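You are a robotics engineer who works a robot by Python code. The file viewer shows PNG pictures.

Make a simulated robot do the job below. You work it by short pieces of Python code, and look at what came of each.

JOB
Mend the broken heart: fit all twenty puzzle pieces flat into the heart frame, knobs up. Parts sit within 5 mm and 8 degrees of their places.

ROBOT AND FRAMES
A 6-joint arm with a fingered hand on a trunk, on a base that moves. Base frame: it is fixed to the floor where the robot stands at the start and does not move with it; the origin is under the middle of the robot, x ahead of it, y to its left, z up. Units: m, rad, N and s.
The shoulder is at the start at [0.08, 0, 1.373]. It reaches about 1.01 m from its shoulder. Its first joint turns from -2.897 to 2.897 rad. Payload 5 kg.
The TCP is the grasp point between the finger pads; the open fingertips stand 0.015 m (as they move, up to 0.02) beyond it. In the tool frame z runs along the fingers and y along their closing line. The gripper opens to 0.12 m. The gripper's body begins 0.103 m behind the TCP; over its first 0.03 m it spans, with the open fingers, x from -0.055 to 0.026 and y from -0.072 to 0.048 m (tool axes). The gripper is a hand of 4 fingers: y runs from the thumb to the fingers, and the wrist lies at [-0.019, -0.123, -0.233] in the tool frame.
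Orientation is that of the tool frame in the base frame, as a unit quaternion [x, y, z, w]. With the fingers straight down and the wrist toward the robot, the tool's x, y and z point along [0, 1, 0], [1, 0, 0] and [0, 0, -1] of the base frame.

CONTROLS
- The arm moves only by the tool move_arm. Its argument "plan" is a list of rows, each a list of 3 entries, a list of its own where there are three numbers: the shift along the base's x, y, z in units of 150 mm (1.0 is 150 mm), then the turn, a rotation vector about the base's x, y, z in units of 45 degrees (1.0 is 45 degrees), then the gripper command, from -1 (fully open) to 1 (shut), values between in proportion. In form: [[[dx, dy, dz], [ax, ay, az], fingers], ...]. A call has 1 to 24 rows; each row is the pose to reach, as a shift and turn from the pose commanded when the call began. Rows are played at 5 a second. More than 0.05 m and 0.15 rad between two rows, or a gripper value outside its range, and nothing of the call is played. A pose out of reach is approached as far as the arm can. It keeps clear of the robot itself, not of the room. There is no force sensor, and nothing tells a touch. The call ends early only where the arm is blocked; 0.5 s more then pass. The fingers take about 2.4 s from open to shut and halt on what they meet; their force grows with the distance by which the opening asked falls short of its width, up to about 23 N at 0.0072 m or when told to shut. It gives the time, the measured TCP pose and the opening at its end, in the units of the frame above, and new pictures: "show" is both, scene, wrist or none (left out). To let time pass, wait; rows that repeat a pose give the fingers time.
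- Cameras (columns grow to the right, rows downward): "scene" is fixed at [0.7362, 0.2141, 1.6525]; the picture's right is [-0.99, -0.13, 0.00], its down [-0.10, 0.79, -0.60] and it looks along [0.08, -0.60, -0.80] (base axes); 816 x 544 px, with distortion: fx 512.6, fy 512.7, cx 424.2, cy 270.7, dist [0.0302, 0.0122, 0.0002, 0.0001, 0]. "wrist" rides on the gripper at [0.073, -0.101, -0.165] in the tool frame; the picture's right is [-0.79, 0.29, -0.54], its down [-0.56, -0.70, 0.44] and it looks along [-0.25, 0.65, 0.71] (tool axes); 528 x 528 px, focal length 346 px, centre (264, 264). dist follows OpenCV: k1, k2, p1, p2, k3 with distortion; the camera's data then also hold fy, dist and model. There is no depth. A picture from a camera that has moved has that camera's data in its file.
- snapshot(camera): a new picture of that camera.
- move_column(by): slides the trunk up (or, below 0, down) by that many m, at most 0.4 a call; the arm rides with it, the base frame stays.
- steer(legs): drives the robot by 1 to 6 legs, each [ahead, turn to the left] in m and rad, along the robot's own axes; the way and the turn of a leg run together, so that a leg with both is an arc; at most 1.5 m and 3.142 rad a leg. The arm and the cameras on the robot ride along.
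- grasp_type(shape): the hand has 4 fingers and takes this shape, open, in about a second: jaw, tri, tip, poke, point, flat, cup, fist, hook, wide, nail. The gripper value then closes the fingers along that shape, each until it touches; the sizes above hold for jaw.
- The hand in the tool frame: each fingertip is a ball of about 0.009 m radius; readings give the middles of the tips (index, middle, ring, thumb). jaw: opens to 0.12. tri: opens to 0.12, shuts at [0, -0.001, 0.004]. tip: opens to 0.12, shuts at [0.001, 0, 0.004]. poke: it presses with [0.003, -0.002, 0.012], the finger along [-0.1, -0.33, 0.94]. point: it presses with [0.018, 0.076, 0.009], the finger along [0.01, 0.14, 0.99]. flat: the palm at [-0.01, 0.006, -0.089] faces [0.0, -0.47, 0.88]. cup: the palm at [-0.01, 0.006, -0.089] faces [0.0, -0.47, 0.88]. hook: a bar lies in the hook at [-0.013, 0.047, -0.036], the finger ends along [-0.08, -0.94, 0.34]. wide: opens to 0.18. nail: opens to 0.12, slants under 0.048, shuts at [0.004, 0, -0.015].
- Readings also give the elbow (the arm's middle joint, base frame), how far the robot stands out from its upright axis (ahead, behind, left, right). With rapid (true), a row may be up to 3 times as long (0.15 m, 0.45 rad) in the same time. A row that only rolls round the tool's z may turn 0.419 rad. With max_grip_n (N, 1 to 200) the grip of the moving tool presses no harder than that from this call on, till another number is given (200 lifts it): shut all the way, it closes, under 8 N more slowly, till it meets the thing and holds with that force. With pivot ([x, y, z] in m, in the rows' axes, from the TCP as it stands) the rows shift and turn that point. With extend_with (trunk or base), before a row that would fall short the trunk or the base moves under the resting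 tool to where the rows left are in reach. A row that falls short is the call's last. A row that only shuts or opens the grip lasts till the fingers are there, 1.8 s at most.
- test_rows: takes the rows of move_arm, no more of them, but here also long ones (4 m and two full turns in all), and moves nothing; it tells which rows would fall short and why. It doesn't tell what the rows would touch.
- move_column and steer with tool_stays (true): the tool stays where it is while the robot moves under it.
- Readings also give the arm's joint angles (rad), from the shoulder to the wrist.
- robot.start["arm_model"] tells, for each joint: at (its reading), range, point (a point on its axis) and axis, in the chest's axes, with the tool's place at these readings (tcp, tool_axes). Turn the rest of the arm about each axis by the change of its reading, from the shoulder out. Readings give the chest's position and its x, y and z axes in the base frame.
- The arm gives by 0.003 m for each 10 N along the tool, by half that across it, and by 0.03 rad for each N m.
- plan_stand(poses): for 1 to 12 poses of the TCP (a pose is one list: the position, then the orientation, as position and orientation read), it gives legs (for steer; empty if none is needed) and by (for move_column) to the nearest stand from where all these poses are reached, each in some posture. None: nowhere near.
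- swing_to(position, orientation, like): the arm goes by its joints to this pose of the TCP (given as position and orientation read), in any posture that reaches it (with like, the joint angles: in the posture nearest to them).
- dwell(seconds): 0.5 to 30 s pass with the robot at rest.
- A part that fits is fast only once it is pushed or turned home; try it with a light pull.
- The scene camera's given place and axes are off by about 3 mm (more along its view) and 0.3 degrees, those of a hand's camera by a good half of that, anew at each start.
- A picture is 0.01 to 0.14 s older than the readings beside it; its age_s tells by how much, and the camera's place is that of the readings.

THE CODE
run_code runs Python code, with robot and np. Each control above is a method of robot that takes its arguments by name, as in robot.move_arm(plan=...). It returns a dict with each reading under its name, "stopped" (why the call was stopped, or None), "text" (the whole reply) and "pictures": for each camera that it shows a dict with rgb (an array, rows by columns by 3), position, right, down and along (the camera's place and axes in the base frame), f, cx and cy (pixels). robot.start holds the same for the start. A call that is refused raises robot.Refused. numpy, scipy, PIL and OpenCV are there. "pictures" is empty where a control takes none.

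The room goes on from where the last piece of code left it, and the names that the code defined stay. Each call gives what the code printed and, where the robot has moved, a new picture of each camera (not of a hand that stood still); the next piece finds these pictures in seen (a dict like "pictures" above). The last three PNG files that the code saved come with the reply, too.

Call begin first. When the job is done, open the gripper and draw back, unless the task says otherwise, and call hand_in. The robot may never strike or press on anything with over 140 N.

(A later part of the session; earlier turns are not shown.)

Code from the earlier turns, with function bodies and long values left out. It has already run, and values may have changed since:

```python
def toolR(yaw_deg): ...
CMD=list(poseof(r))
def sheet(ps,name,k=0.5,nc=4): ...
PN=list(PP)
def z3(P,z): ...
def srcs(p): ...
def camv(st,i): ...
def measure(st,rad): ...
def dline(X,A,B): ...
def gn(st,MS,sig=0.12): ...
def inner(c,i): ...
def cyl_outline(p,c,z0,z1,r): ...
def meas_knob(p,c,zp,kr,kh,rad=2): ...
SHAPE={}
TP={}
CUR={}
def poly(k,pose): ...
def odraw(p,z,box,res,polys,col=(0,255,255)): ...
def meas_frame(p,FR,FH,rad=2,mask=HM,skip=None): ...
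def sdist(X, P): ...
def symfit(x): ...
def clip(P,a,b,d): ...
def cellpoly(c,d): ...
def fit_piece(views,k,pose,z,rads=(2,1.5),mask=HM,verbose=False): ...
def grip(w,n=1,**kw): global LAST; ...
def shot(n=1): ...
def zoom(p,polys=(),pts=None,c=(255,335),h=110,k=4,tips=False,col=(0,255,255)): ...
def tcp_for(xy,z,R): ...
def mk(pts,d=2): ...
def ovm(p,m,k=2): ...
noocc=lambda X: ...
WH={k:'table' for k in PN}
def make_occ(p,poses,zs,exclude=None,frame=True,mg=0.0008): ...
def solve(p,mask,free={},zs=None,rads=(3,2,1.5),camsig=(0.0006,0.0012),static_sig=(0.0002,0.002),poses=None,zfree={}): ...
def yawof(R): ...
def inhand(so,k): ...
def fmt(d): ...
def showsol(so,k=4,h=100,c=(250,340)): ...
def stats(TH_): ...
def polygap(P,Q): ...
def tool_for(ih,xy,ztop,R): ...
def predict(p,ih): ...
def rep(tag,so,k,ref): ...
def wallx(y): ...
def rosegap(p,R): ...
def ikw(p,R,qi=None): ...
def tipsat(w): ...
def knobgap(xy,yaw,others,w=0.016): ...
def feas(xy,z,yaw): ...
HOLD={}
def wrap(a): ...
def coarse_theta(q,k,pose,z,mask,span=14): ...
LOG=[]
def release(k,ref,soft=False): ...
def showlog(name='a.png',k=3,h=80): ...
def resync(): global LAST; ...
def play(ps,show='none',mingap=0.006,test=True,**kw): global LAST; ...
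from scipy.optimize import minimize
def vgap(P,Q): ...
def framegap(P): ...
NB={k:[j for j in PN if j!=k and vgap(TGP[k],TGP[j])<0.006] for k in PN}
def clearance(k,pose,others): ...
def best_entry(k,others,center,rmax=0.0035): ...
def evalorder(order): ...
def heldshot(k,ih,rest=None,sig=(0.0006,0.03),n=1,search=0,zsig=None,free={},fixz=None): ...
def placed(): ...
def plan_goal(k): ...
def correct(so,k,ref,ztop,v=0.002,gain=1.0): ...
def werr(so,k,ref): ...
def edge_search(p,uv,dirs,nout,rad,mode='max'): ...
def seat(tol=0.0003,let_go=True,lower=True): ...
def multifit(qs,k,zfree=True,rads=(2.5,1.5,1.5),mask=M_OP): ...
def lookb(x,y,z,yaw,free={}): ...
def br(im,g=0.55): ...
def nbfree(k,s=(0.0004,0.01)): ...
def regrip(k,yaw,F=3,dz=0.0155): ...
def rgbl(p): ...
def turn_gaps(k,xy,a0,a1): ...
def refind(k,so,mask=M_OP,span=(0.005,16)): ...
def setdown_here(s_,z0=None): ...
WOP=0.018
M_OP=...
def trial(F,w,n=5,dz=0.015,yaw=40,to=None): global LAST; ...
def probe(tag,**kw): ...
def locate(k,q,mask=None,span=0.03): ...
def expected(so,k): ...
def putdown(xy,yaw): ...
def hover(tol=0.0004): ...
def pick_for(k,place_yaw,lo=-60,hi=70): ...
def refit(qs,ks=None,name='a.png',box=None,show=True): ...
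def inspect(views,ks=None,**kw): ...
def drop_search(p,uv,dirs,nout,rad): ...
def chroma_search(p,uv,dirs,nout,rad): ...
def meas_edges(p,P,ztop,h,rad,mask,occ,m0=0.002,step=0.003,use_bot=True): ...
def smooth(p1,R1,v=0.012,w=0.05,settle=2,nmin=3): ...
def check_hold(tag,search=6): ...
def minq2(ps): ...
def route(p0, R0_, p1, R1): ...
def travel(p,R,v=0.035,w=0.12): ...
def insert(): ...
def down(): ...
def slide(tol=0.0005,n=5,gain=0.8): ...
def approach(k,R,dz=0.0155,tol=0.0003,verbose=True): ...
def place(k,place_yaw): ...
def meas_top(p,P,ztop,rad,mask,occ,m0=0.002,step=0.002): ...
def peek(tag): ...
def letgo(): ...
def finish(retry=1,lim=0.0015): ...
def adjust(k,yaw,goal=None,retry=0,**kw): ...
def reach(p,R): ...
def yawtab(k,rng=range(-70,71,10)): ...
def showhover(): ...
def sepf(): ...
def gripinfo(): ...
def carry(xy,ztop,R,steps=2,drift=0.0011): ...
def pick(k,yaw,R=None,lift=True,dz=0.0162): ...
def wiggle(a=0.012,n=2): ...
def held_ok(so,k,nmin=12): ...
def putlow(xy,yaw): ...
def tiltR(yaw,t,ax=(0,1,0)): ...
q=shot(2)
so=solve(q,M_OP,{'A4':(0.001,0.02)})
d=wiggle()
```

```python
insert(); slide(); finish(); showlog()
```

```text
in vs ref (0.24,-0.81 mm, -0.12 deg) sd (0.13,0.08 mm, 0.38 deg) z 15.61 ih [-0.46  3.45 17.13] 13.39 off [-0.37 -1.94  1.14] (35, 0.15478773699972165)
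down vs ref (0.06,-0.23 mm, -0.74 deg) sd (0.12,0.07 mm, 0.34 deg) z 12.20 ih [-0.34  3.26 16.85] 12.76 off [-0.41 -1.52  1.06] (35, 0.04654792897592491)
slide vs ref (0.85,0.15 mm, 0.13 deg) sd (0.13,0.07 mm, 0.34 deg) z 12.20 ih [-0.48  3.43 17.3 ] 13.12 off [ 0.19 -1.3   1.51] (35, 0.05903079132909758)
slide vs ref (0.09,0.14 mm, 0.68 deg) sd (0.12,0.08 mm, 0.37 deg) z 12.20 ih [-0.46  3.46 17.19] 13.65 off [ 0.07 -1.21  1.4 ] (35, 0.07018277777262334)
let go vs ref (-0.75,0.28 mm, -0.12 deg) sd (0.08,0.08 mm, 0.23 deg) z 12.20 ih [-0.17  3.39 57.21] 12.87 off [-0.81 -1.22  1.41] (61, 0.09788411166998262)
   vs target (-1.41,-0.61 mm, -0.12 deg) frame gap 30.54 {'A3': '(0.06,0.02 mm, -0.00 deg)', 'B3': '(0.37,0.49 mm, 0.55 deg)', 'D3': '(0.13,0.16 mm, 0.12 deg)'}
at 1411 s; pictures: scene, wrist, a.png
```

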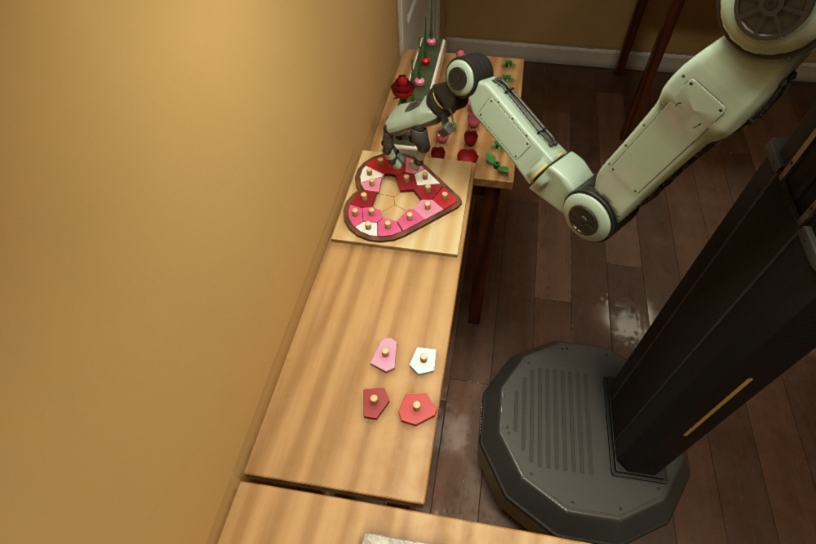

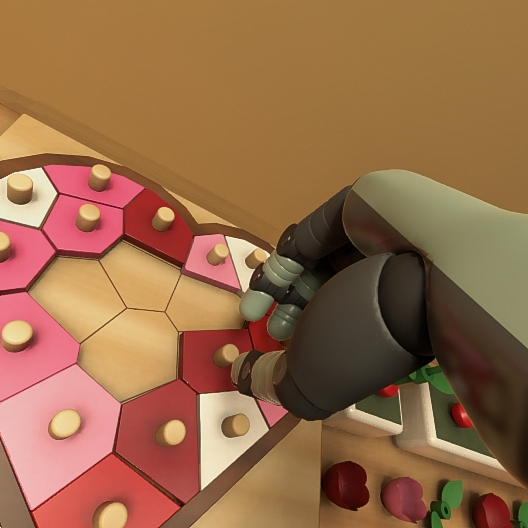

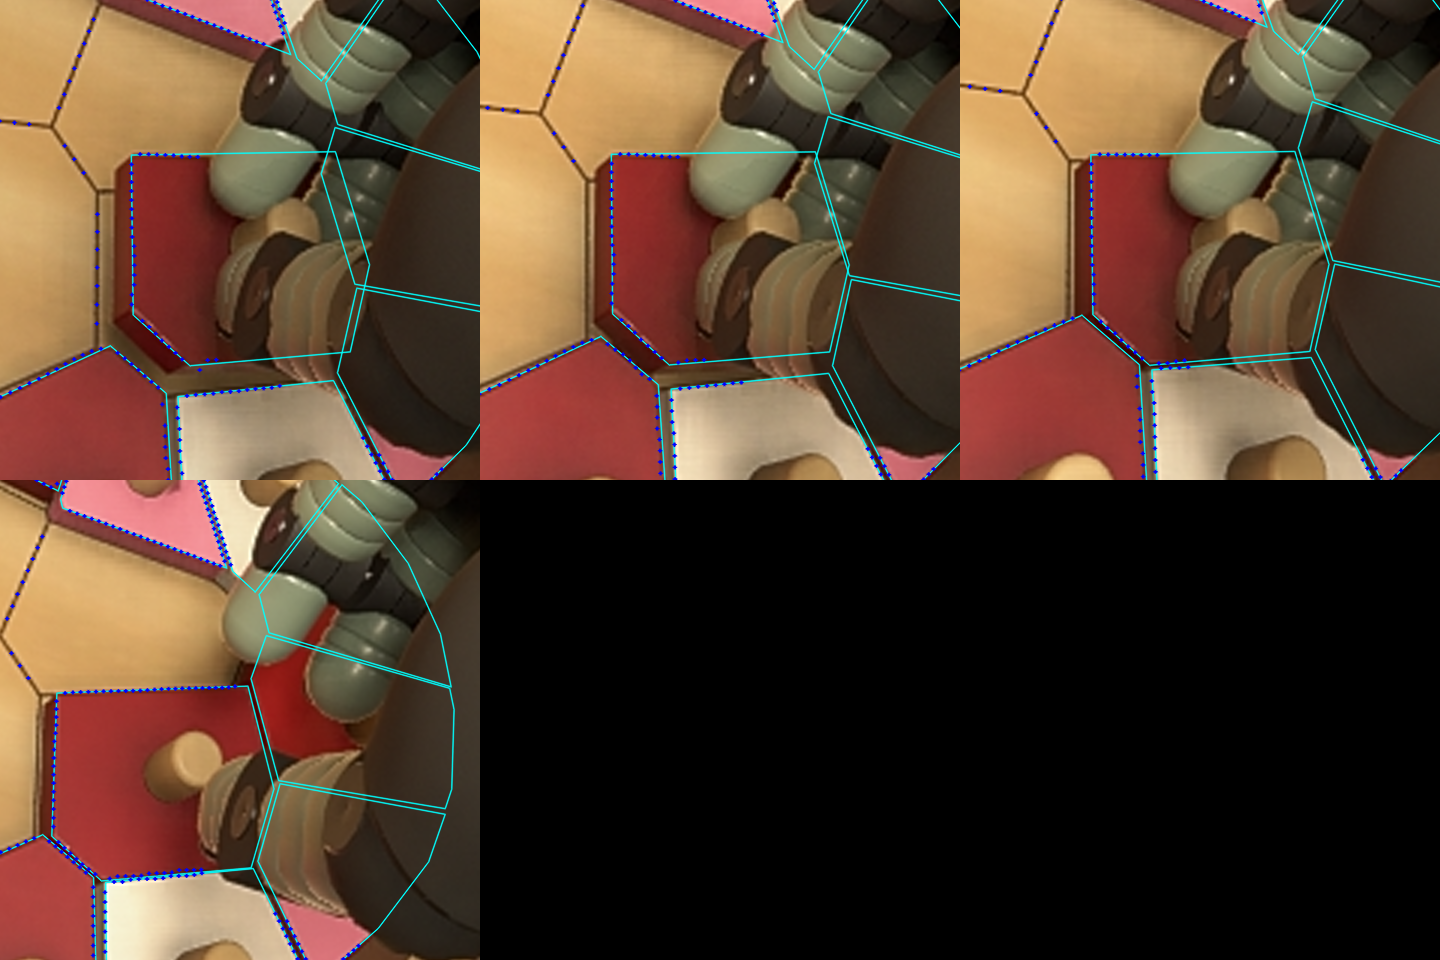

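```python
RING=['A4','B3','B0','D4','B1','B2','C4','C0','A0','A2','B4']
qs=inspect([(0.92,-0.67,0.885,-5),(0.945,-0.66,0.885,-30),(0.92,-0.60,0.885,45),(0.89,-0.61,0.885,10)],RING,box=(0.82,1.0,-0.72,-0.52))
for k in ['C2','C1','D2','D1']: plan_goal(k)
yawtab('C2',range(-70,71,10))
```

```text
A4 cell 14 vs target (-1.05,-0.55 mm, 0.58 deg) moved (0.36,0.07 mm, 0.70 deg) n 299 med 0.15 dz -0.36 frame 30.95
B3 cell 12 vs target (-0.55,0.15 mm, 1.69 deg) moved (0.28,0.60 mm, 0.53 deg) n 207 med 0.23 dz -1.35 frame 0.10
B0 cell 10 vs target (-1.77,-0.47 mm, 0.46 deg) moved (0.01,-0.14 mm, 0.12 deg) n 219 med 0.11 dz -1.09 frame -0.46
D4 cell 8 vs target (-2.07,-0.77 mm, 0.36 deg) moved (0.11,0.16 mm, 0.08 deg) n 211 med 0.08 dz -0.97 frame -0.44
B1 cell 6 vs target (-0.87,-0.01 mm, -0.48 deg) moved (-0.00,-0.01 mm, -0.18 deg) n 190 med 0.09 dz -0.27 frame -0.06
B2 cell 4 vs target (0.06,0.29 mm, 0.05 deg) moved (0.06,-0.01 mm, 0.11 deg) n 251 med 0.06 dz -0.25 frame 23.52
C4 cell 2 vs target (0.71,0.21 mm, 0.55 deg) moved (0.03,-0.08 mm, -0.00 deg) n 213 med 0.14 dz -0.97 frame -0.00
C0 cell 18 vs target (-0.49,-0.02 mm, 0.44 deg) moved (0.06,-0.31 mm, -0.02 deg) n 178 med 0.10 dz -0.52 frame 0.90
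A0 cell 19 vs target (-0.44,-0.59 mm, 0.18 deg) moved (0.09,-0.10 mm, -0.05 deg) n 145 med 0.07 dz -0.22 frame 0.75
A2 cell 20 vs target (-0.03,-1.19 mm, 0.12 deg) moved (-0.30,-0.38 mm, -0.28 deg) n 61 med 0.13 dz -1.31 frame -0.59
B4 cell 16 vs target (0.71,-0.40 mm, 0.63 deg) moved (0.14,-0.04 mm, -0.18 deg) n 147 med 0.12 dz -0.84 frame 0.08
C2 cell 17 goal bias [-0.19 -0.53] gaps: frame 34.56 [1.03 1.86 1.73 0.8  0.77 5.85] entry [-1.2  3.3] clearance 1.82
C1 cell 5 goal bias [0.81 0.33] gaps: frame 30.90 [0.9  0.97 0.93] entry [-3.5  0. ] clearance 2.07
D2 cell 7 goal bias [-0.17  0.23] gaps: frame 34.43 [0.71 1.43 2.26] entry [-0.6 -3.4] clearance 3.20
D1 cell 9 goal bias [-0.3  -0.07] gaps: frame 42.57 [1.33 2.23 0.7  0.8 ] entry [1.4 0. ] clearance 1.03
C2 theta -16.4 (place yaw: knob gap, wall gap | pick yaw: wall gap, q2)
   -70:  12.6   64.5 |   -86:  109.3 nan
   -60:   9.6   81.5 |   -76:  131.5 0.22
   -50:   6.8   76.9 |   -66:  155.2 0.17
   -40:   4.3   73.4 |   -56:  161.9 0.11
   -30:   2.9   71.2 |   -46:  157.7 0.06
   -20:   2.6   67.6 |   -36:  154.7 0.01
   -10:   3.6   63.4 |   -26:  152.9 -0.03
     0:   5.4   60.6 |   -16:  148.1 -0.07
    10:   2.7   59.5 |    -6:  144.4 -0.10
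    20:   1.4   60.1 |     4:  142.2 -0.11
    30:   1.9   62.3 |    14:  141.7 -0.12
    40:   2.9   61.4 |    24:  142.8 -0.11
    50:   3.0   61.1 |    34:  144.6 -0.08
    60:   4.4   62.1 |    44:  143.3 -0.05
    70:   6.7   62.6 |    54:  143.6 -0.01
at 1420 s; pictures: scene, wrist, a.png
```

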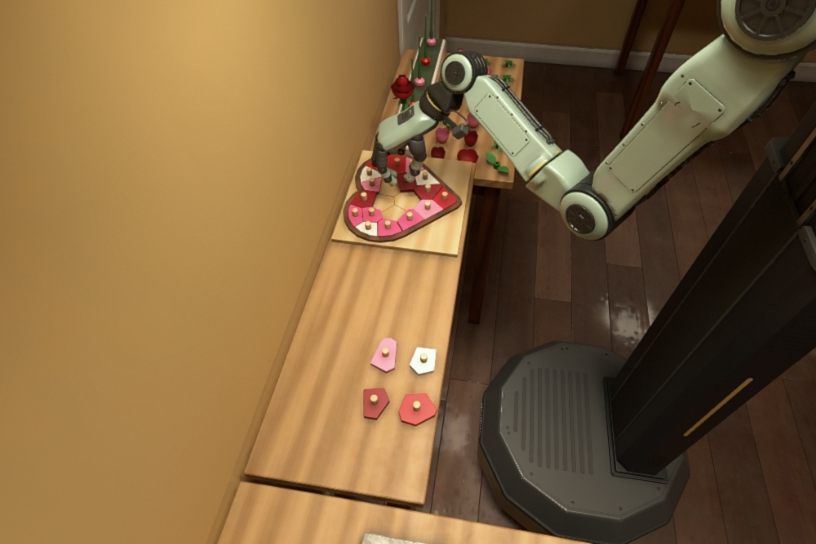

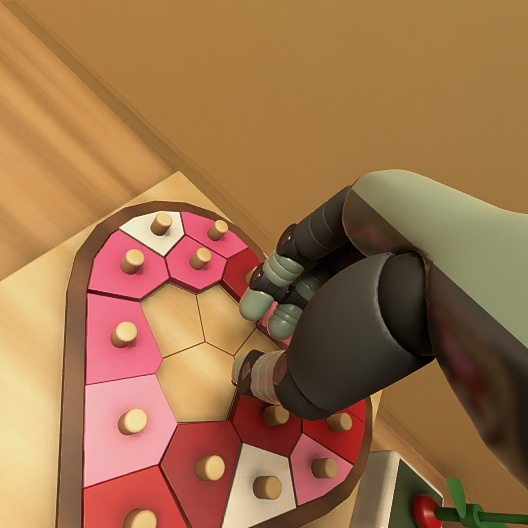

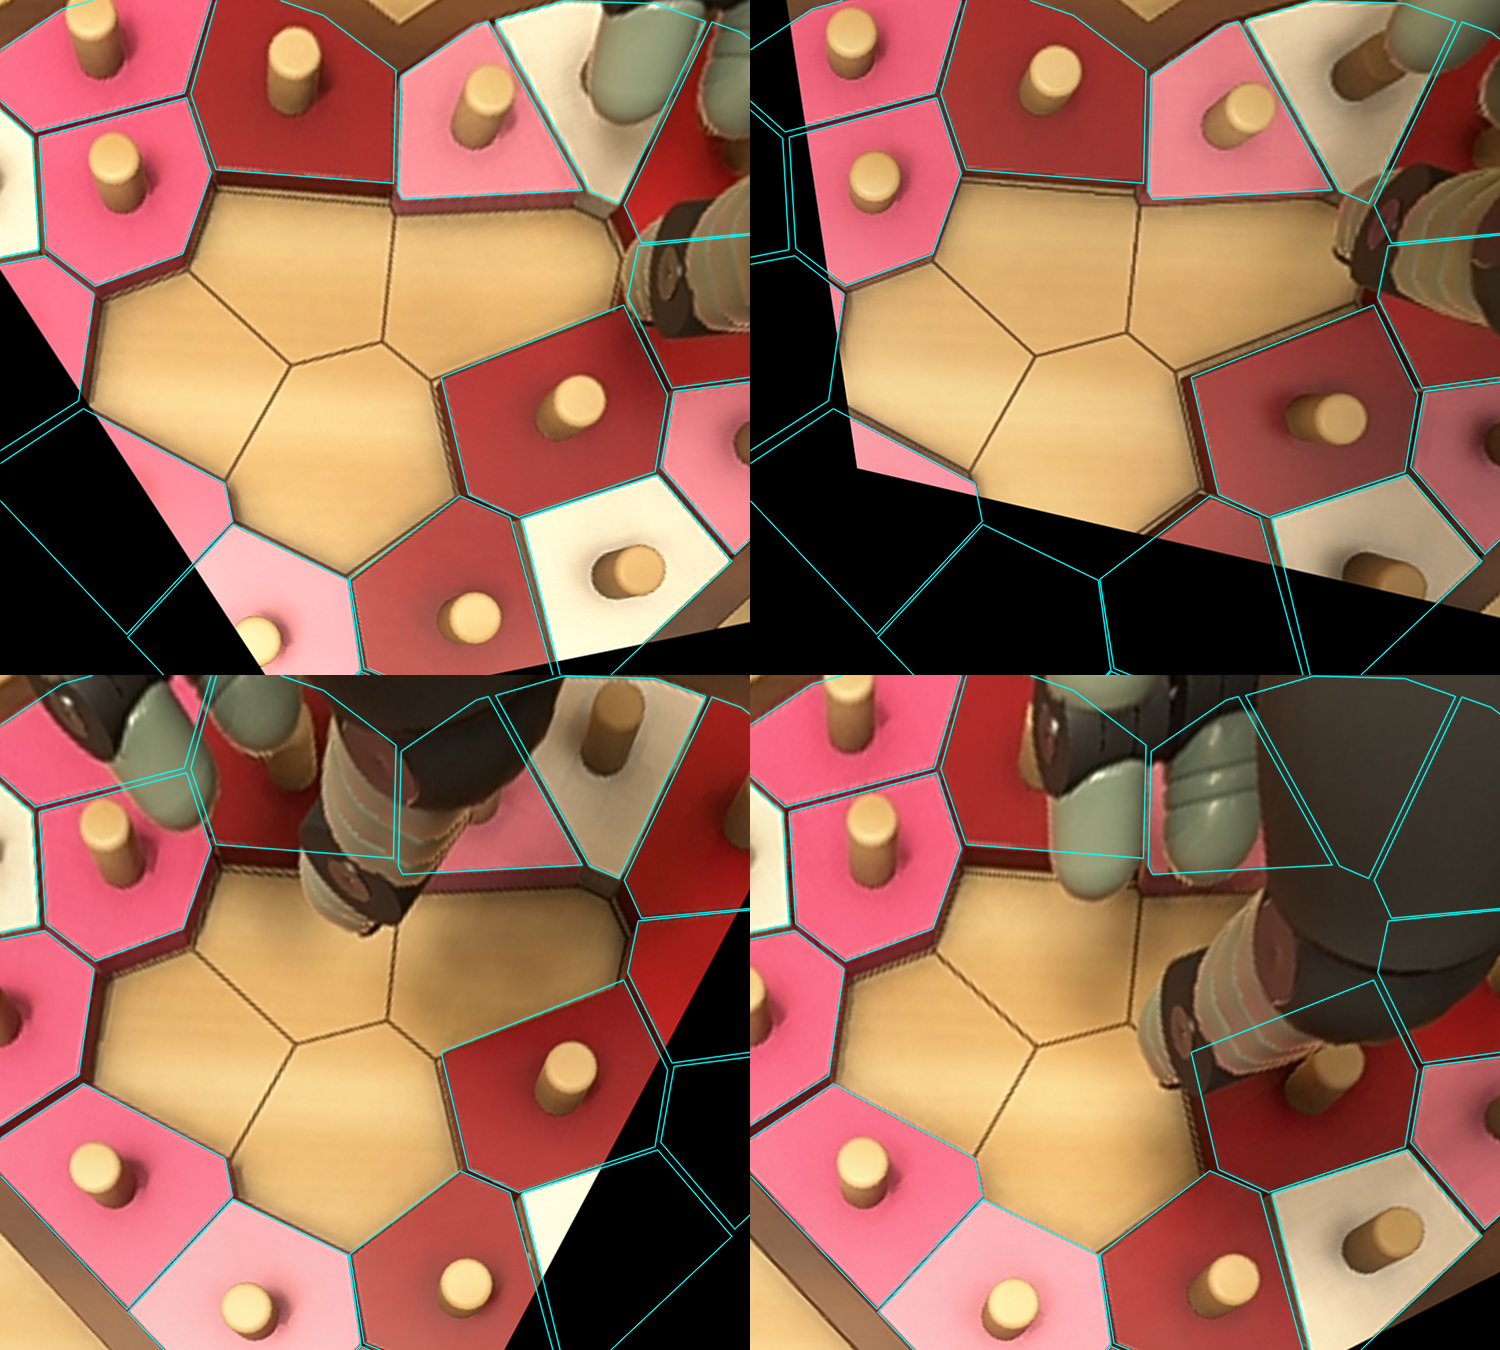

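```python
REM=['C2','C1','D2','D1']
def layout(last,rem=None,snug=0.0005,verbose=True):
    rem=rem or [k for k in REM if WH[k]!='board']
    def gaps(x):
        Ps={k:poly(k,TP[k]+np.r_[x[3*i:3*i+2]*1e-3,np.radians(x[3*i+2])]) for i,k in enumerate(rem)}
        out=[]
        for k in rem:
            for j in NB[k]:
                if j in rem and j<k: continue
                out.append((k,j,vgap(Ps[k],Ps[j] if j in rem else poly(j,CUR[j]))*1e3))
        return out
    def f(x):
        g=gaps(x); a=np.array([v for k,j,v in g if last in (k,j)]); b=np.array([v for k,j,v in g if last not in (k,j)]+[9])
        return np.log(np.exp(-a*8).sum())/8+8*(np.maximum(0,snug*1e3-b)**2).sum()+0.004*(x@x)
    x=minimize(f,np.zeros(3*len(rem)),method='BFGS',options=dict(eps=1e-3,maxiter=80)).x
    g=gaps(x)
    if verbose: print('last',last,{(j if k==last else k):round(float(v),2) for k,j,v in g if last in (k,j)},{k:np.round(x[3*i:3*i+3],2).tolist() for i,k in enumerate(rem)})
    return {k:TP[k]+np.r_[x[3*i:3*i+2]*1e-3,np.radians(x[3*i+2])] for i,k in enumerate(rem)}
for last in REM:
    layout(last)
    print('   radius %.0f'%(np.linalg.norm(SHAPE[last],axis=1).max()*1e3),'knob gaps',[(yw,int(knobgap(TP[last][:2],yw,[TP[j][:2] for j in PN if j!=last],WOP)*1e3)) for yw in range(-50,71,10)])
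```

```text
last C2 {'A0': 1.72, 'A2': 2.77, 'A4': 1.69, 'B4': 1.55, 'C0': 1.49, 'C4': 6.16, 'D1': 1.48, 'C1': 1.96} {'C2': [-0.76, 0.25, 0.44], 'C1': [0.05, 0.97, 0.3], 'D2': [-0.03, 0.02, 0.01], 'D1': [-1.35, 0.13, 1.69]}
   radius 35 knob gaps [(-50, 7), (-40, 4), (-30, 3), (-20, 3), (-10, 4), (0, 4), (10, 1), (20, 0), (30, 0), (40, 3), (50, 3), (60, 4), (70, 7)]
last C1 {'B2': 1.46, 'C0': 1.48, 'C2': 2.03, 'C4': 2.5, 'D1': 1.5, 'D2': 1.88} {'C2': [-0.11, -0.84, 0.06], 'C1': [-0.6, 0.16, 0.44], 'D2': [-1.29, 0.52, 0.27], 'D1': [-1.09, 0.16, 0.93]}
   radius 31 knob gaps [(-50, 2), (-40, 2), (-30, 4), (-20, 7), (-10, 9), (0, 11), (10, 10), (20, 8), (30, 6), (40, 6), (50, 7), (60, 9), (70, 10)]
last D2 {'C1': 1.75, 'B1': 1.5, 'B2': 1.61, 'D4': 2.89, 'D1': 1.47} {'C2': [-0.0, -0.0, -0.0], 'C1': [1.41, 0.08, 0.46], 'D2': [-0.09, -0.69, 0.46], 'D1': [-0.08, -1.03, 0.58]}
   radius 32 knob gaps [(-50, 6), (-40, 3), (-30, 1), (-20, 1), (-10, 3), (0, 6), (10, 10), (20, 13), (30, 14), (40, 12), (50, 11), (60, 9), (70, 10)]
last D1 {'C2': 1.42, 'C1': 1.66, 'A4': 1.17, 'B0': 3.02, 'B3': 1.39, 'D2': 1.63, 'D4': 1.15} {'C2': [0.17, -0.94, 0.14], 'C1': [0.9, 0.24, 0.26], 'D2': [0.63, 0.28, 0.24], 'D1': [0.43, -0.21, 0.58]}
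   radius 34 knob gaps [(-50, 18), (-40, 16), (-30, 14), (-20, 14), (-10, 16), (0, 18), (10, 15), (20, 14), (30, 13), (40, 13), (50, 14), (60, 16), (70, 17)]
at 1420 s; pictures: none, as the robot has not moved
```

```python
import itertools
LAY=layout('D2')
for order in itertools.permutations(['C2','C1','D1']):
    done=[];out=[]
    for k in order+('D2',):
        pl=[poly(j,CUR[j]) for j in NB[k] if WH[j]=='board']+[poly(j,LAY[j]) for j in done if j in NB[k]]
        cl,e=best_entry(k,pl,LAY[k]); out.append('%s %.2f'%(k,cl*1e3)); done.append(k)
    print(out)
for k in ['C1','D1']: print(k,'theta %.0f'%np.degrees(wrap(CUR[k][2])))
```

```text
last D2 {'C1': 1.75, 'B1': 1.5, 'B2': 1.61, 'D4': 2.89, 'D1': 1.47} {'C2': [-0.0, -0.0, -0.0], 'C1': [1.41, 0.08, 0.46], 'D2': [-0.09, -0.69, 0.46], 'D1': [-0.08, -1.03, 0.58]}
['C2 1.60', 'C1 1.43', 'D1 0.82', 'D2 1.47']
['C2 1.60', 'D1 0.82', 'C1 1.14', 'D2 1.47']
['C1 2.02', 'C2 1.08', 'D1 0.82', 'D2 1.47']
['C1 2.02', 'D1 1.12', 'C2 0.74', 'D2 1.47']
['D1 1.12', 'C2 0.74', 'C1 1.14', 'D2 1.47']
['D1 1.12', 'C1 1.14', 'C2 0.74', 'D2 1.47']
C1 theta 17
D1 theta 65
at 1420 s; pictures: none, as the robot has not moved
```

```python
GOALS={'C2':TP['C2']+np.r_[0.0001,-0.0008,0],'C1':TP['C1']+np.r_[0.0011,0.0002,0]}
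_plan_goal0=globals().get('_plan_goal0',plan_goal)
def plan_goal(k):
    if k not in GOALS: return _plan_goal0(k)
    pl=[poly(j,CUR[j]) for j in NB[k] if WH[j]=='board']; goal=GOALS[k]; cl,e=best_entry(k,pl,goal); P=poly(k,goal)
    print(k,'goal',fmt(goal-TP[k]),{j:round(float(vgap(P,poly(j,CUR[j])))*1e3,2) for j in NB[k] if WH[j]=='board'},'entry',np.round(e*1e3,1),'clearance %.2f'%(cl*1e3))
    return goal,goal+np.r_[e,0],cl
pick_for('C2',-3,-68,72); d=wiggle(); print('drift %.2f'%(d*1e3),'place yaw',-np.degrees(HOLD['ih'][3])); assert d<0.0008
hover(); showhover()
```

```text
C2 pick yaw -19
C2 closed vs ref (1.16,0.62 mm, 2.83 deg) sd (0.17,0.14 mm, 0.30 deg) z -0.00 ih [ 0.72  4.03 16.62] 5.95 off [-0.44 -1.2   0.88] (49, 0.08514269505119354)
    before [-0.24  3.27 16.53] w 8.1 sep 22.7 tips [[11.0, 12.0, 4.6], [-11.0, 11.1, 3.9], [-0.1, -11.1, 3.1]]
C2 lifted vs ref (0.94,0.69 mm, 3.97 deg) sd (0.17,0.14 mm, 0.33 deg) z 4.49 ih [ 0.69  3.88 16.46] 7.07 off [-0.5  -1.17  0.2 ] (46, 0.10823969740185793)
   wiggle z 5 ih [0.71 3.76] 6.98 44 w 0.0081 [ 11.8  11.1 -11.1]
   wiggle z 5 ih [0.63 3.64] 6.91 44 w 0.0085 [ 11.8  11.1 -11.1]
drift 0.25 place yaw -6.910454314092261
C2 goal (0.10,-0.80 mm, 0.00 deg) {'A0': 0.65, 'A2': 1.5, 'A4': 1.91, 'B4': 0.59, 'C0': 0.49, 'C4': 5.74} entry [-1.2  3.3] clearance 1.54
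place yaw -6.9 knob gap 4.0 wall gap 64.2
   lift z 26 ih [0.66 3.48] 7.09 52 w 0.0085 [ 11.8  11.1 -11.1]
   lift z 47 ih [0.75 3.39] 7.32 49 w 0.0085 [ 11.8  11.1 -11.1]
   over z 39 ih [0.81 3.99] 10.76 36 w 0.0064 [ 12.2  11.1 -11.1]
over vs ref (0.06,-0.05 mm, 3.24 deg) sd (0.13,0.07 mm, 0.32 deg) z 39.25 ih [ 0.81  3.99 15.93] 10.76 off [-0.57 -1.1   0.96] (36, 0.05816711770987551)
hover vs ref (0.05,-0.44 mm, 0.12 deg) sd (0.13,0.07 mm, 0.33 deg) z 22.72 ih [ 0.72  4.07 15.96] 10.66 off [-0.58 -1.46  1.  ] (34, 0.05437289055501234)
at 1447 s; pictures: scene, wrist, b.png
```

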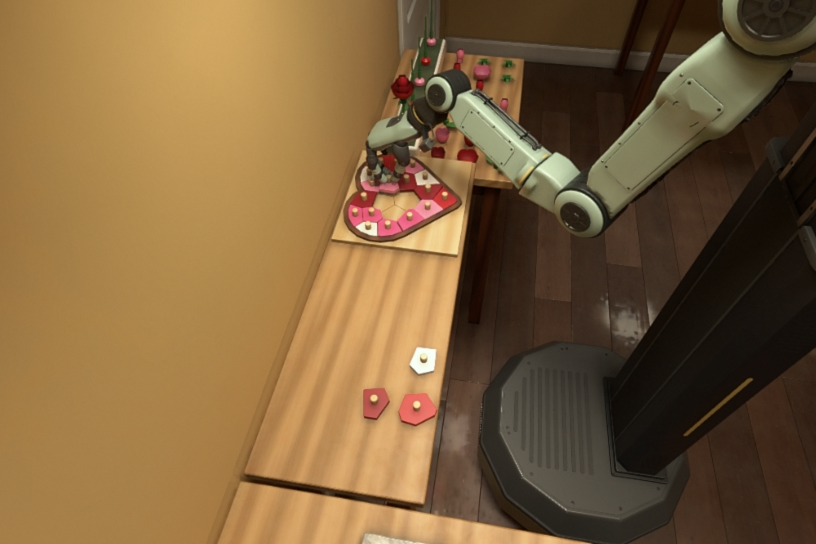

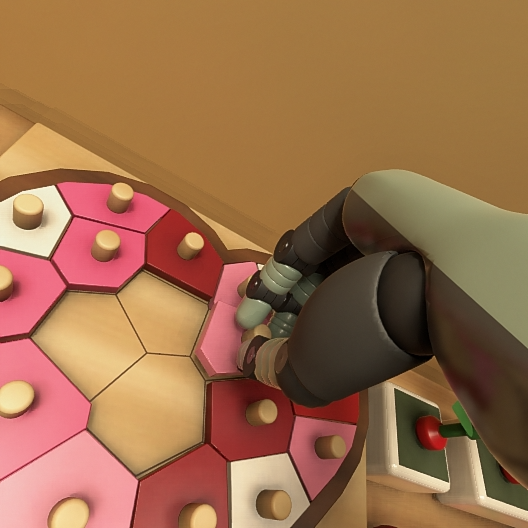

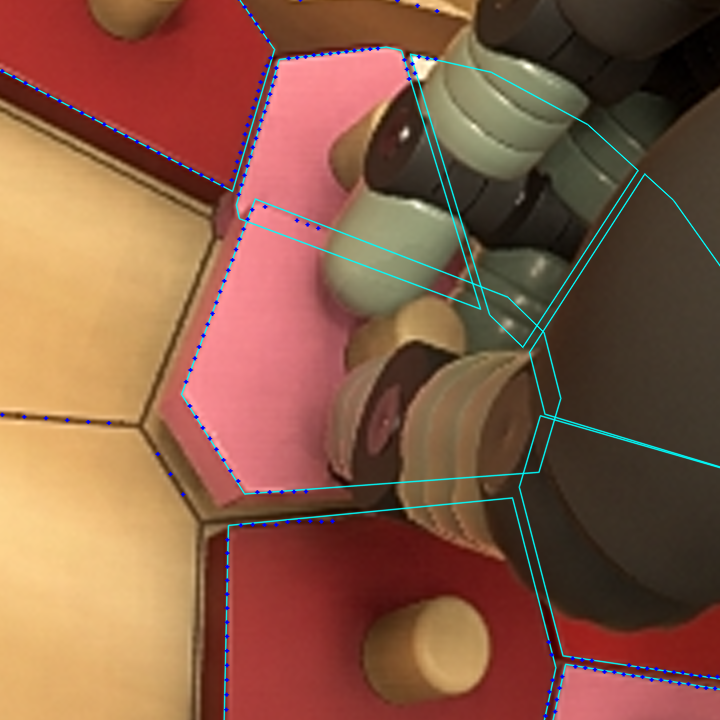

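```python
insert(); slide(); finish(); showlog()
```

```text
in vs ref (0.07,-0.26 mm, 0.16 deg) sd (0.12,0.06 mm, 0.31 deg) z 15.60 ih [ 0.7   4.09 15.97] 10.67 off [-0.57 -1.27  1.42] (36, 0.050284884458722784)
down vs ref (0.18,-0.73 mm, -0.35 deg) sd (0.12,0.06 mm, 0.30 deg) z 12.20 ih [ 0.5   3.98 16.  ] 10.16 off [-0.33 -1.55  1.65] (35, 0.030904972871160043)
slide vs ref (-0.79,1.57 mm, -0.32 deg) sd (0.12,0.06 mm, 0.31 deg) z 12.20 ih [ 0.72  3.93 15.66] 9.67 off [-1.08 -0.35  1.31] (35, 0.047095787229544175)
slide vs ref (0.34,-0.56 mm, -0.02 deg) sd (0.13,0.06 mm, 0.32 deg) z 12.20 ih [ 0.63  4.06 15.87] 10.0 off [-0.69 -1.09  1.51] (35, 0.05479880850010454)
slide vs ref (0.34,-0.53 mm, 0.12 deg) sd (0.13,0.06 mm, 0.33 deg) z 12.20 ih [ 0.62  4.11 15.74] 10.15 off [-0.47 -1.49  1.39] (35, 0.048818985379349686)
let go vs ref (0.09,-0.52 mm, -0.10 deg) sd (0.09,0.07 mm, 0.30 deg) z 12.20 ih [-0.    3.86 55.08] 9.9 off [-0.49 -0.91  0.72] (57, 0.1438072588208824)
   vs target (0.19,-1.32 mm, -0.10 deg) frame gap 34.18 {'A0': '(0.10,0.03 mm, -0.08 deg)', 'A4': '(0.04,0.15 mm, -0.15 deg)', 'B4': '(0.03,-0.11 mm, 0.13 deg)', 'C0': '(0.27,0.06 mm, -0.09 deg)', 'C4': '(-0.02,-0.02 mm, -0.00 deg)'}
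at 1458 s; pictures: scene, wrist, a.png
```

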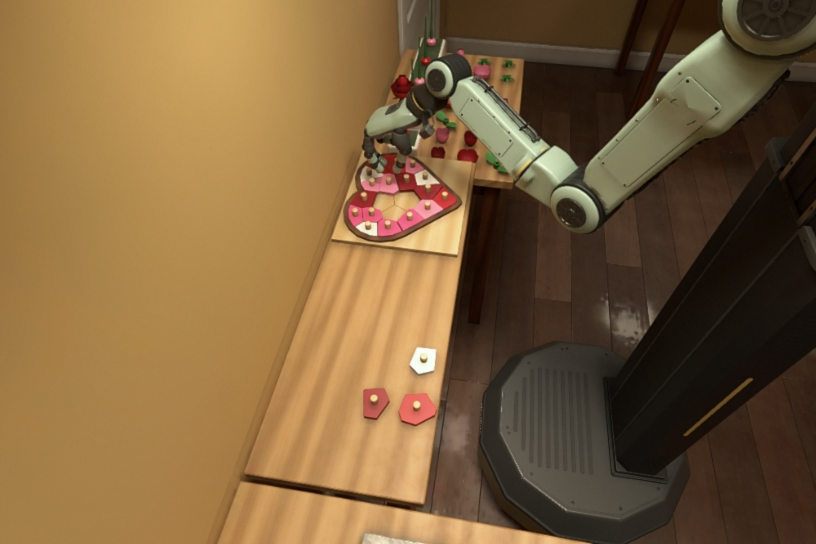

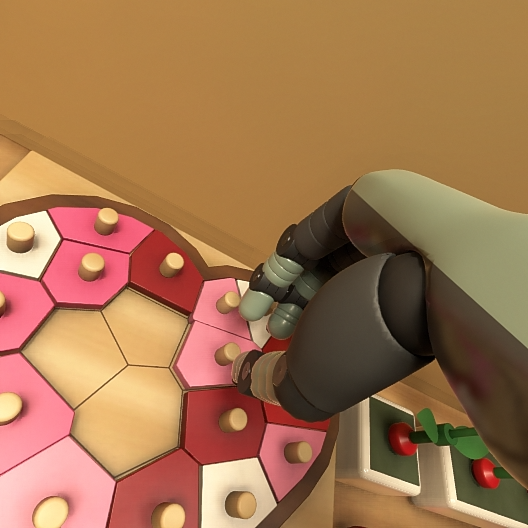

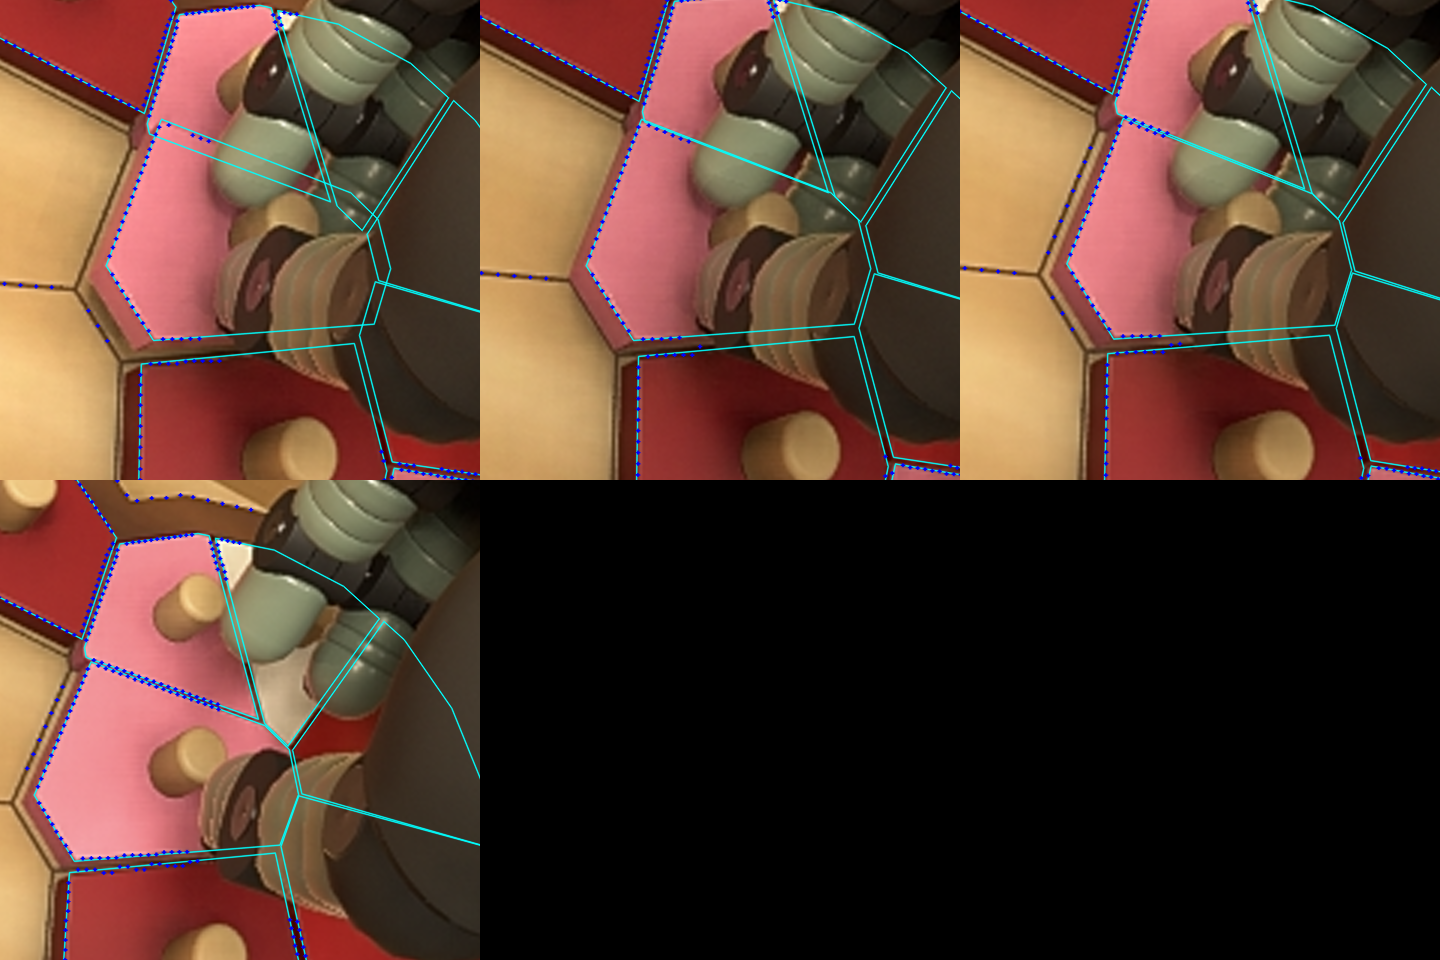

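```python
qs=inspect([(0.92,-0.66,0.885,-5),(0.91,-0.60,0.885,40),(0.89,-0.61,0.885,10)],['C2','A4','C0','C4','B2','B3'],show=False)
yawtab('C1',range(-30,51,10))
pick_for('C1',3,-68,72); d=wiggle(); print('drift %.2f'%(d*1e3),'place yaw',-np.degrees(HOLD['ih'][3])); assert d<0.0008
hover(); showhover()
```

```text
C2 cell 17 vs target (0.16,-1.56 mm, -0.36 deg) moved (-0.03,-0.24 mm, -0.26 deg) n 133 med 0.19 dz -0.82 frame 34.11
A4 cell 14 vs target (-0.91,-0.51 mm, 0.47 deg) moved (0.14,0.03 mm, -0.12 deg) n 191 med 0.13 dz -0.12 frame 31.06
C0 cell 18 vs target (-0.22,0.07 mm, 0.29 deg) moved (0.27,0.09 mm, -0.14 deg) n 73 med 0.08 dz -0.83 frame 0.67
C4 cell 2 vs target (0.60,0.12 mm, 0.75 deg) moved (-0.11,-0.09 mm, 0.20 deg) n 130 med 0.06 dz -0.14 frame -0.04
B2 cell 4 vs target (0.09,0.28 mm, 0.12 deg) moved (0.02,-0.01 mm, 0.07 deg) n 195 med 0.07 dz -0.45 frame 23.51
B3 cell 12 vs target (-0.65,0.12 mm, 1.77 deg) moved (-0.10,-0.03 mm, 0.08 deg) n 206 med 0.21 dz -1.52 frame -0.01
C1 theta 16.8 (place yaw: knob gap, wall gap | pick yaw: wall gap, q2)
   -30:   7.1   69.5 |   -13:  146.7 0.05
   -20:   7.8   65.9 |    -3:  143.5 0.02
   -10:   9.6   61.6 |     7:  141.8 -0.00
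     0:  12.2   58.9 |    17:  141.9 -0.02
    10:  10.9   57.8 |    27:  143.5 -0.01
    20:   8.7   58.3 |    37:  144.0 -0.00
    30:   7.5   60.5 |    47:  143.2 0.02
    40:   7.4   59.6 |    57:  144.0 0.06
    50:   8.5   59.3 |    67:  144.4 0.10
C1 pick yaw 20
C1 closed vs ref (0.40,0.22 mm, -3.74 deg) sd (0.18,0.18 mm, 0.29 deg) z 0.00 ih [-0.3   3.53 16.63] -6.3 off [-1.01 -1.31  0.93] (47, 0.07546345762346582)
    before [-0.61  3.06 16.63] w 7.8 sep 21.8 tips [[10.9, 10.9, 4.3], [-10.7, 11.9, 3.9], [1.0, -10.4, 2.2]]
C1 lifted vs ref (0.17,0.11 mm, -3.33 deg) sd (0.18,0.19 mm, 0.32 deg) z 4.28 ih [-0.32  3.35 16.66] -5.89 off [-1.06 -1.34  0.24] (47, 0.12665788706315087)
   wiggle z 4 ih [-0.3   3.32] -5.92 47 w 0.0078 [ 10.9  11.9 -10.4]
   wiggle z 5 ih [-0.66  2.87] -6.47 48 w 0.0065 [ 10.4  11.  -11.3]
drift 0.59 place yaw 6.466935262021048
C1 goal (1.10,0.20 mm, 0.00 deg) {'B2': 0.92, 'C0': 0.75, 'C2': 2.93, 'C4': 0.47} entry [-3.5  0. ] clearance 2.08
place yaw 6.5 knob gap 10.7 wall gap 60.3
   lift z 25 ih [-0.57  2.91] -6.46 45 w 0.0061 [ 10.4  11.  -11.3]
   lift z 46 ih [-0.93  3.05] -4.81 47 w 0.0057 [ 10.4  12.2 -11.3]
   over z 39 ih [-0.64  2.97] -5.85 24 w 0.0053 [ 11.1  12.2 -10.7]
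over vs ref (-0.75,0.14 mm, 0.15 deg) sd (0.13,0.12 mm, 0.44 deg) z 38.75 ih [-0.64  2.97 16.34] -5.85 off [-0.72 -1.22  0.42] (24, 0.059204163109095875)
hover vs ref (1.40,0.63 mm, 1.51 deg) sd (0.10,0.08 mm, 0.34 deg) z 23.14 ih [-0.11  3.82 16.28] -4.49 off [-0.1  -1.22  0.79] (30, 0.04292065062843535)
hover vs ref (0.07,0.24 mm, 0.71 deg) sd (0.11,0.09 mm, 0.36 deg) z 22.99 ih [ 0.07  3.99 16.23] -4.3 off [-0.62 -1.36  1.03] (28, 0.07583454868066762)
at 1493 s; pictures: scene, wrist, b.png
```

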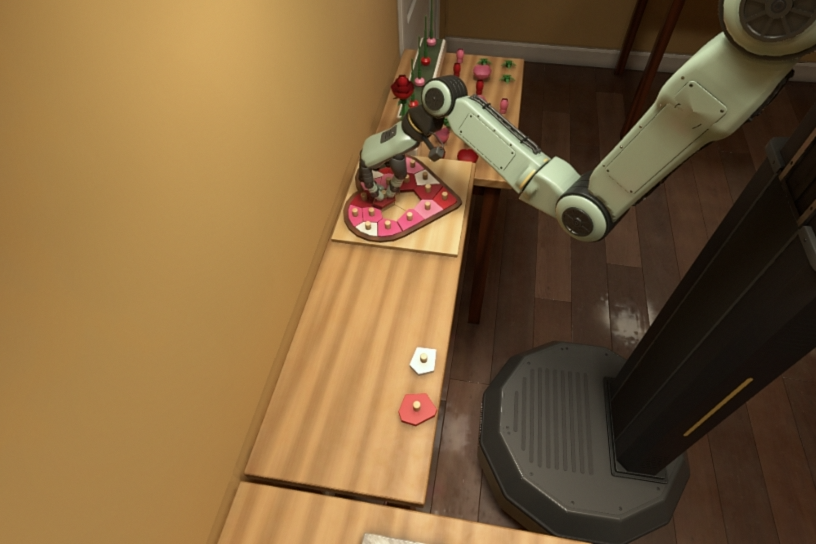

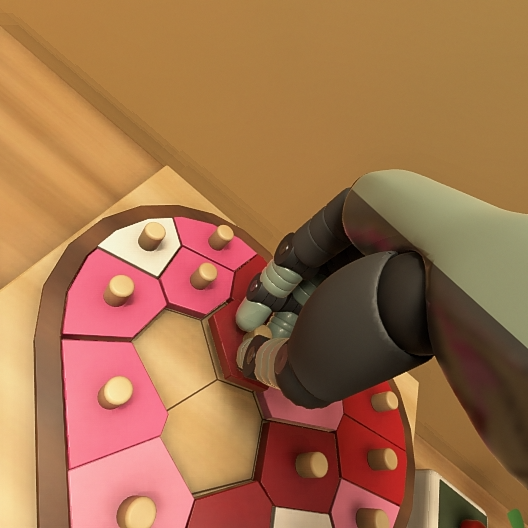

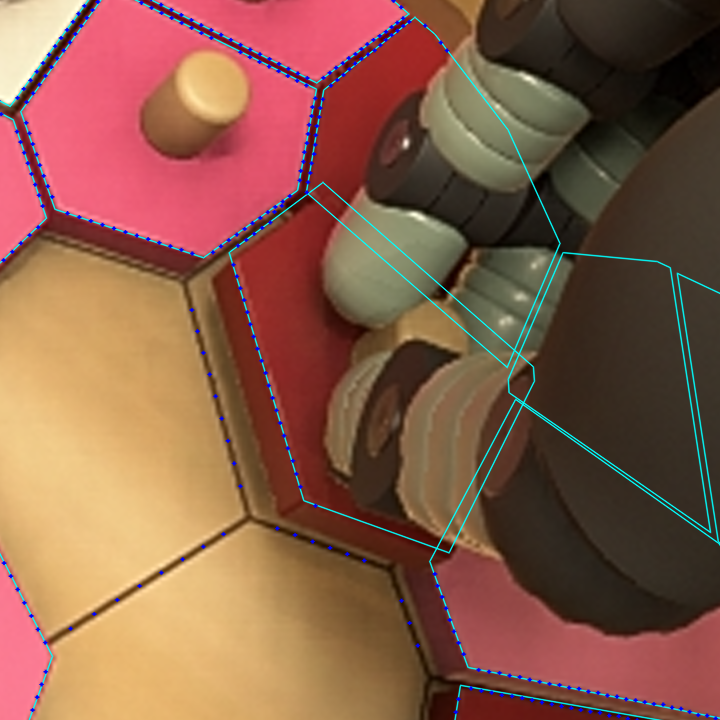

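```python
so=HOLD['so']; q=so['q']; k='C1'
q2=dict(q); q2['rgb']=(255*np.clip(q['rgb']/255.*1.6,0,1)**0.6).astype(np.uint8)
ihA=np.array([-0.00064,0.00297,0.01634,np.radians(-5.85)])
pa,za=predict(q,ihA)
ims=[zoom(q2,[],np.zeros((0,2)),c=(235,345),h=45,k=8),zoom(q2,[z3(poly(k,so['poses'][k]),so['zs'][k]),z3(poly(k,pa),za)],np.zeros((0,2)),c=(235,345),h=45,k=8)]
sheet(ims,'b.png',1,2)
```

```text
at 1493 s; pictures: b.png
```

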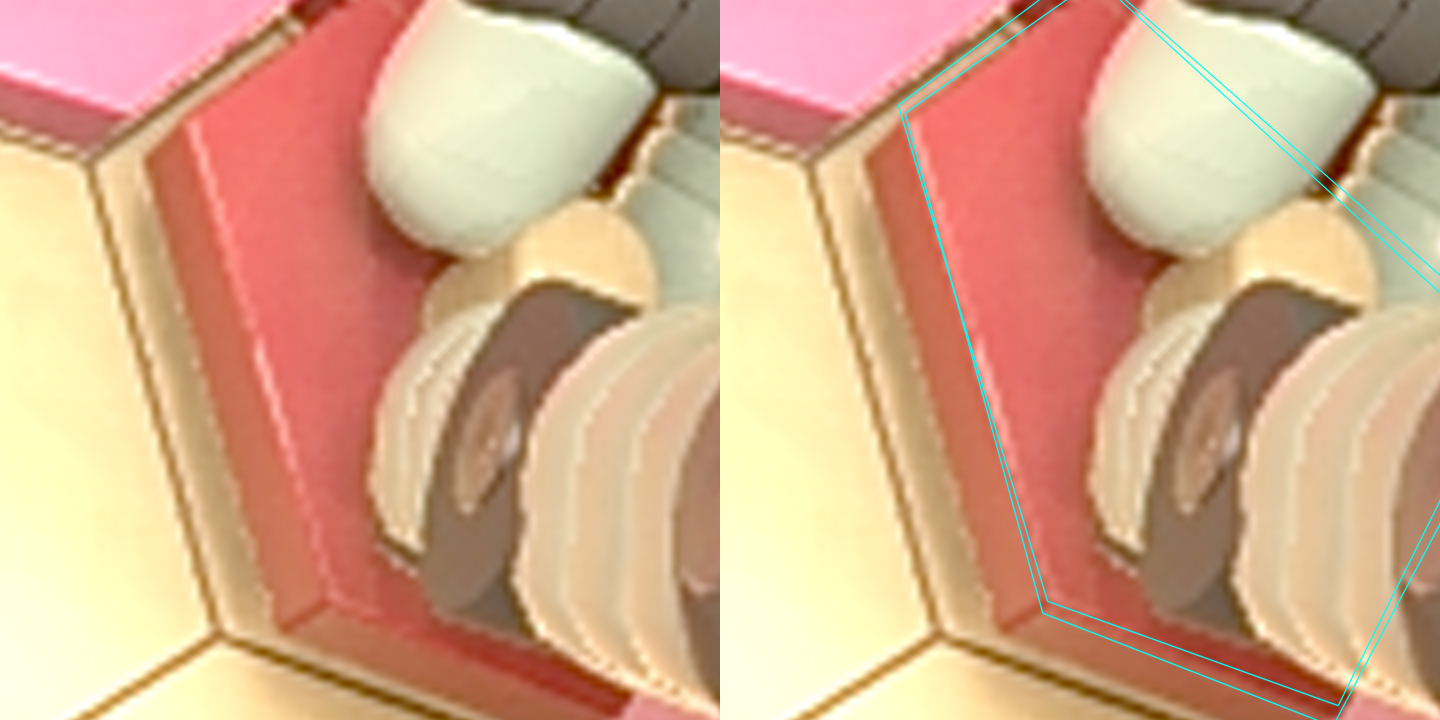

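```python
HOLD['so']['ih']=(HOLD['so']['ih']+ihA)/2
insert(); slide(); finish(); showlog()
```

```text
in vs ref (0.67,0.18 mm, 0.17 deg) sd (0.10,0.08 mm, 0.34 deg) z 15.17 ih [ 0.38  4.24 16.26] -4.84 off [-0.23 -1.76  1.03] (31, 0.03066145502178194)
down vs ref (0.19,0.49 mm, -1.39 deg) sd (0.10,0.08 mm, 0.31 deg) z 12.20 ih [-0.09  3.81 16.28] -6.39 off [-0.34 -0.95  1.25] (33, 0.07560601971801952)
slide vs ref (-0.96,-0.31 mm, -0.50 deg) sd (0.10,0.09 mm, 0.32 deg) z 12.20 ih [-0.34  3.27 15.93] -6.54 off [-0.65 -0.98  0.89] (32, 0.07208268058196818)
slide vs ref (-0.23,-0.31 mm, -0.12 deg) sd (0.10,0.08 mm, 0.30 deg) z 12.20 ih [-0.54  3.05 16.08] -6.68 off [-0.5  -1.01  1.05] (33, 0.05684802226479241)
let go vs ref (-0.22,-0.25 mm, -0.06 deg) sd (0.07,0.08 mm, 0.27 deg) z 12.20 ih [ 0.13  2.67 55.6 ] -6.6 off [-0.37 -1.64  0.57] (55, 0.11611276105750719)
   vs target (0.88,-0.05 mm, -0.06 deg) frame gap 30.83 {'B2': '(0.03,-0.02 mm, -0.08 deg)', 'C2': '(0.31,0.10 mm, 0.14 deg)', 'C4': '(0.20,0.00 mm, 0.05 deg)'}
at 1502 s; pictures: scene, wrist, a.png
```

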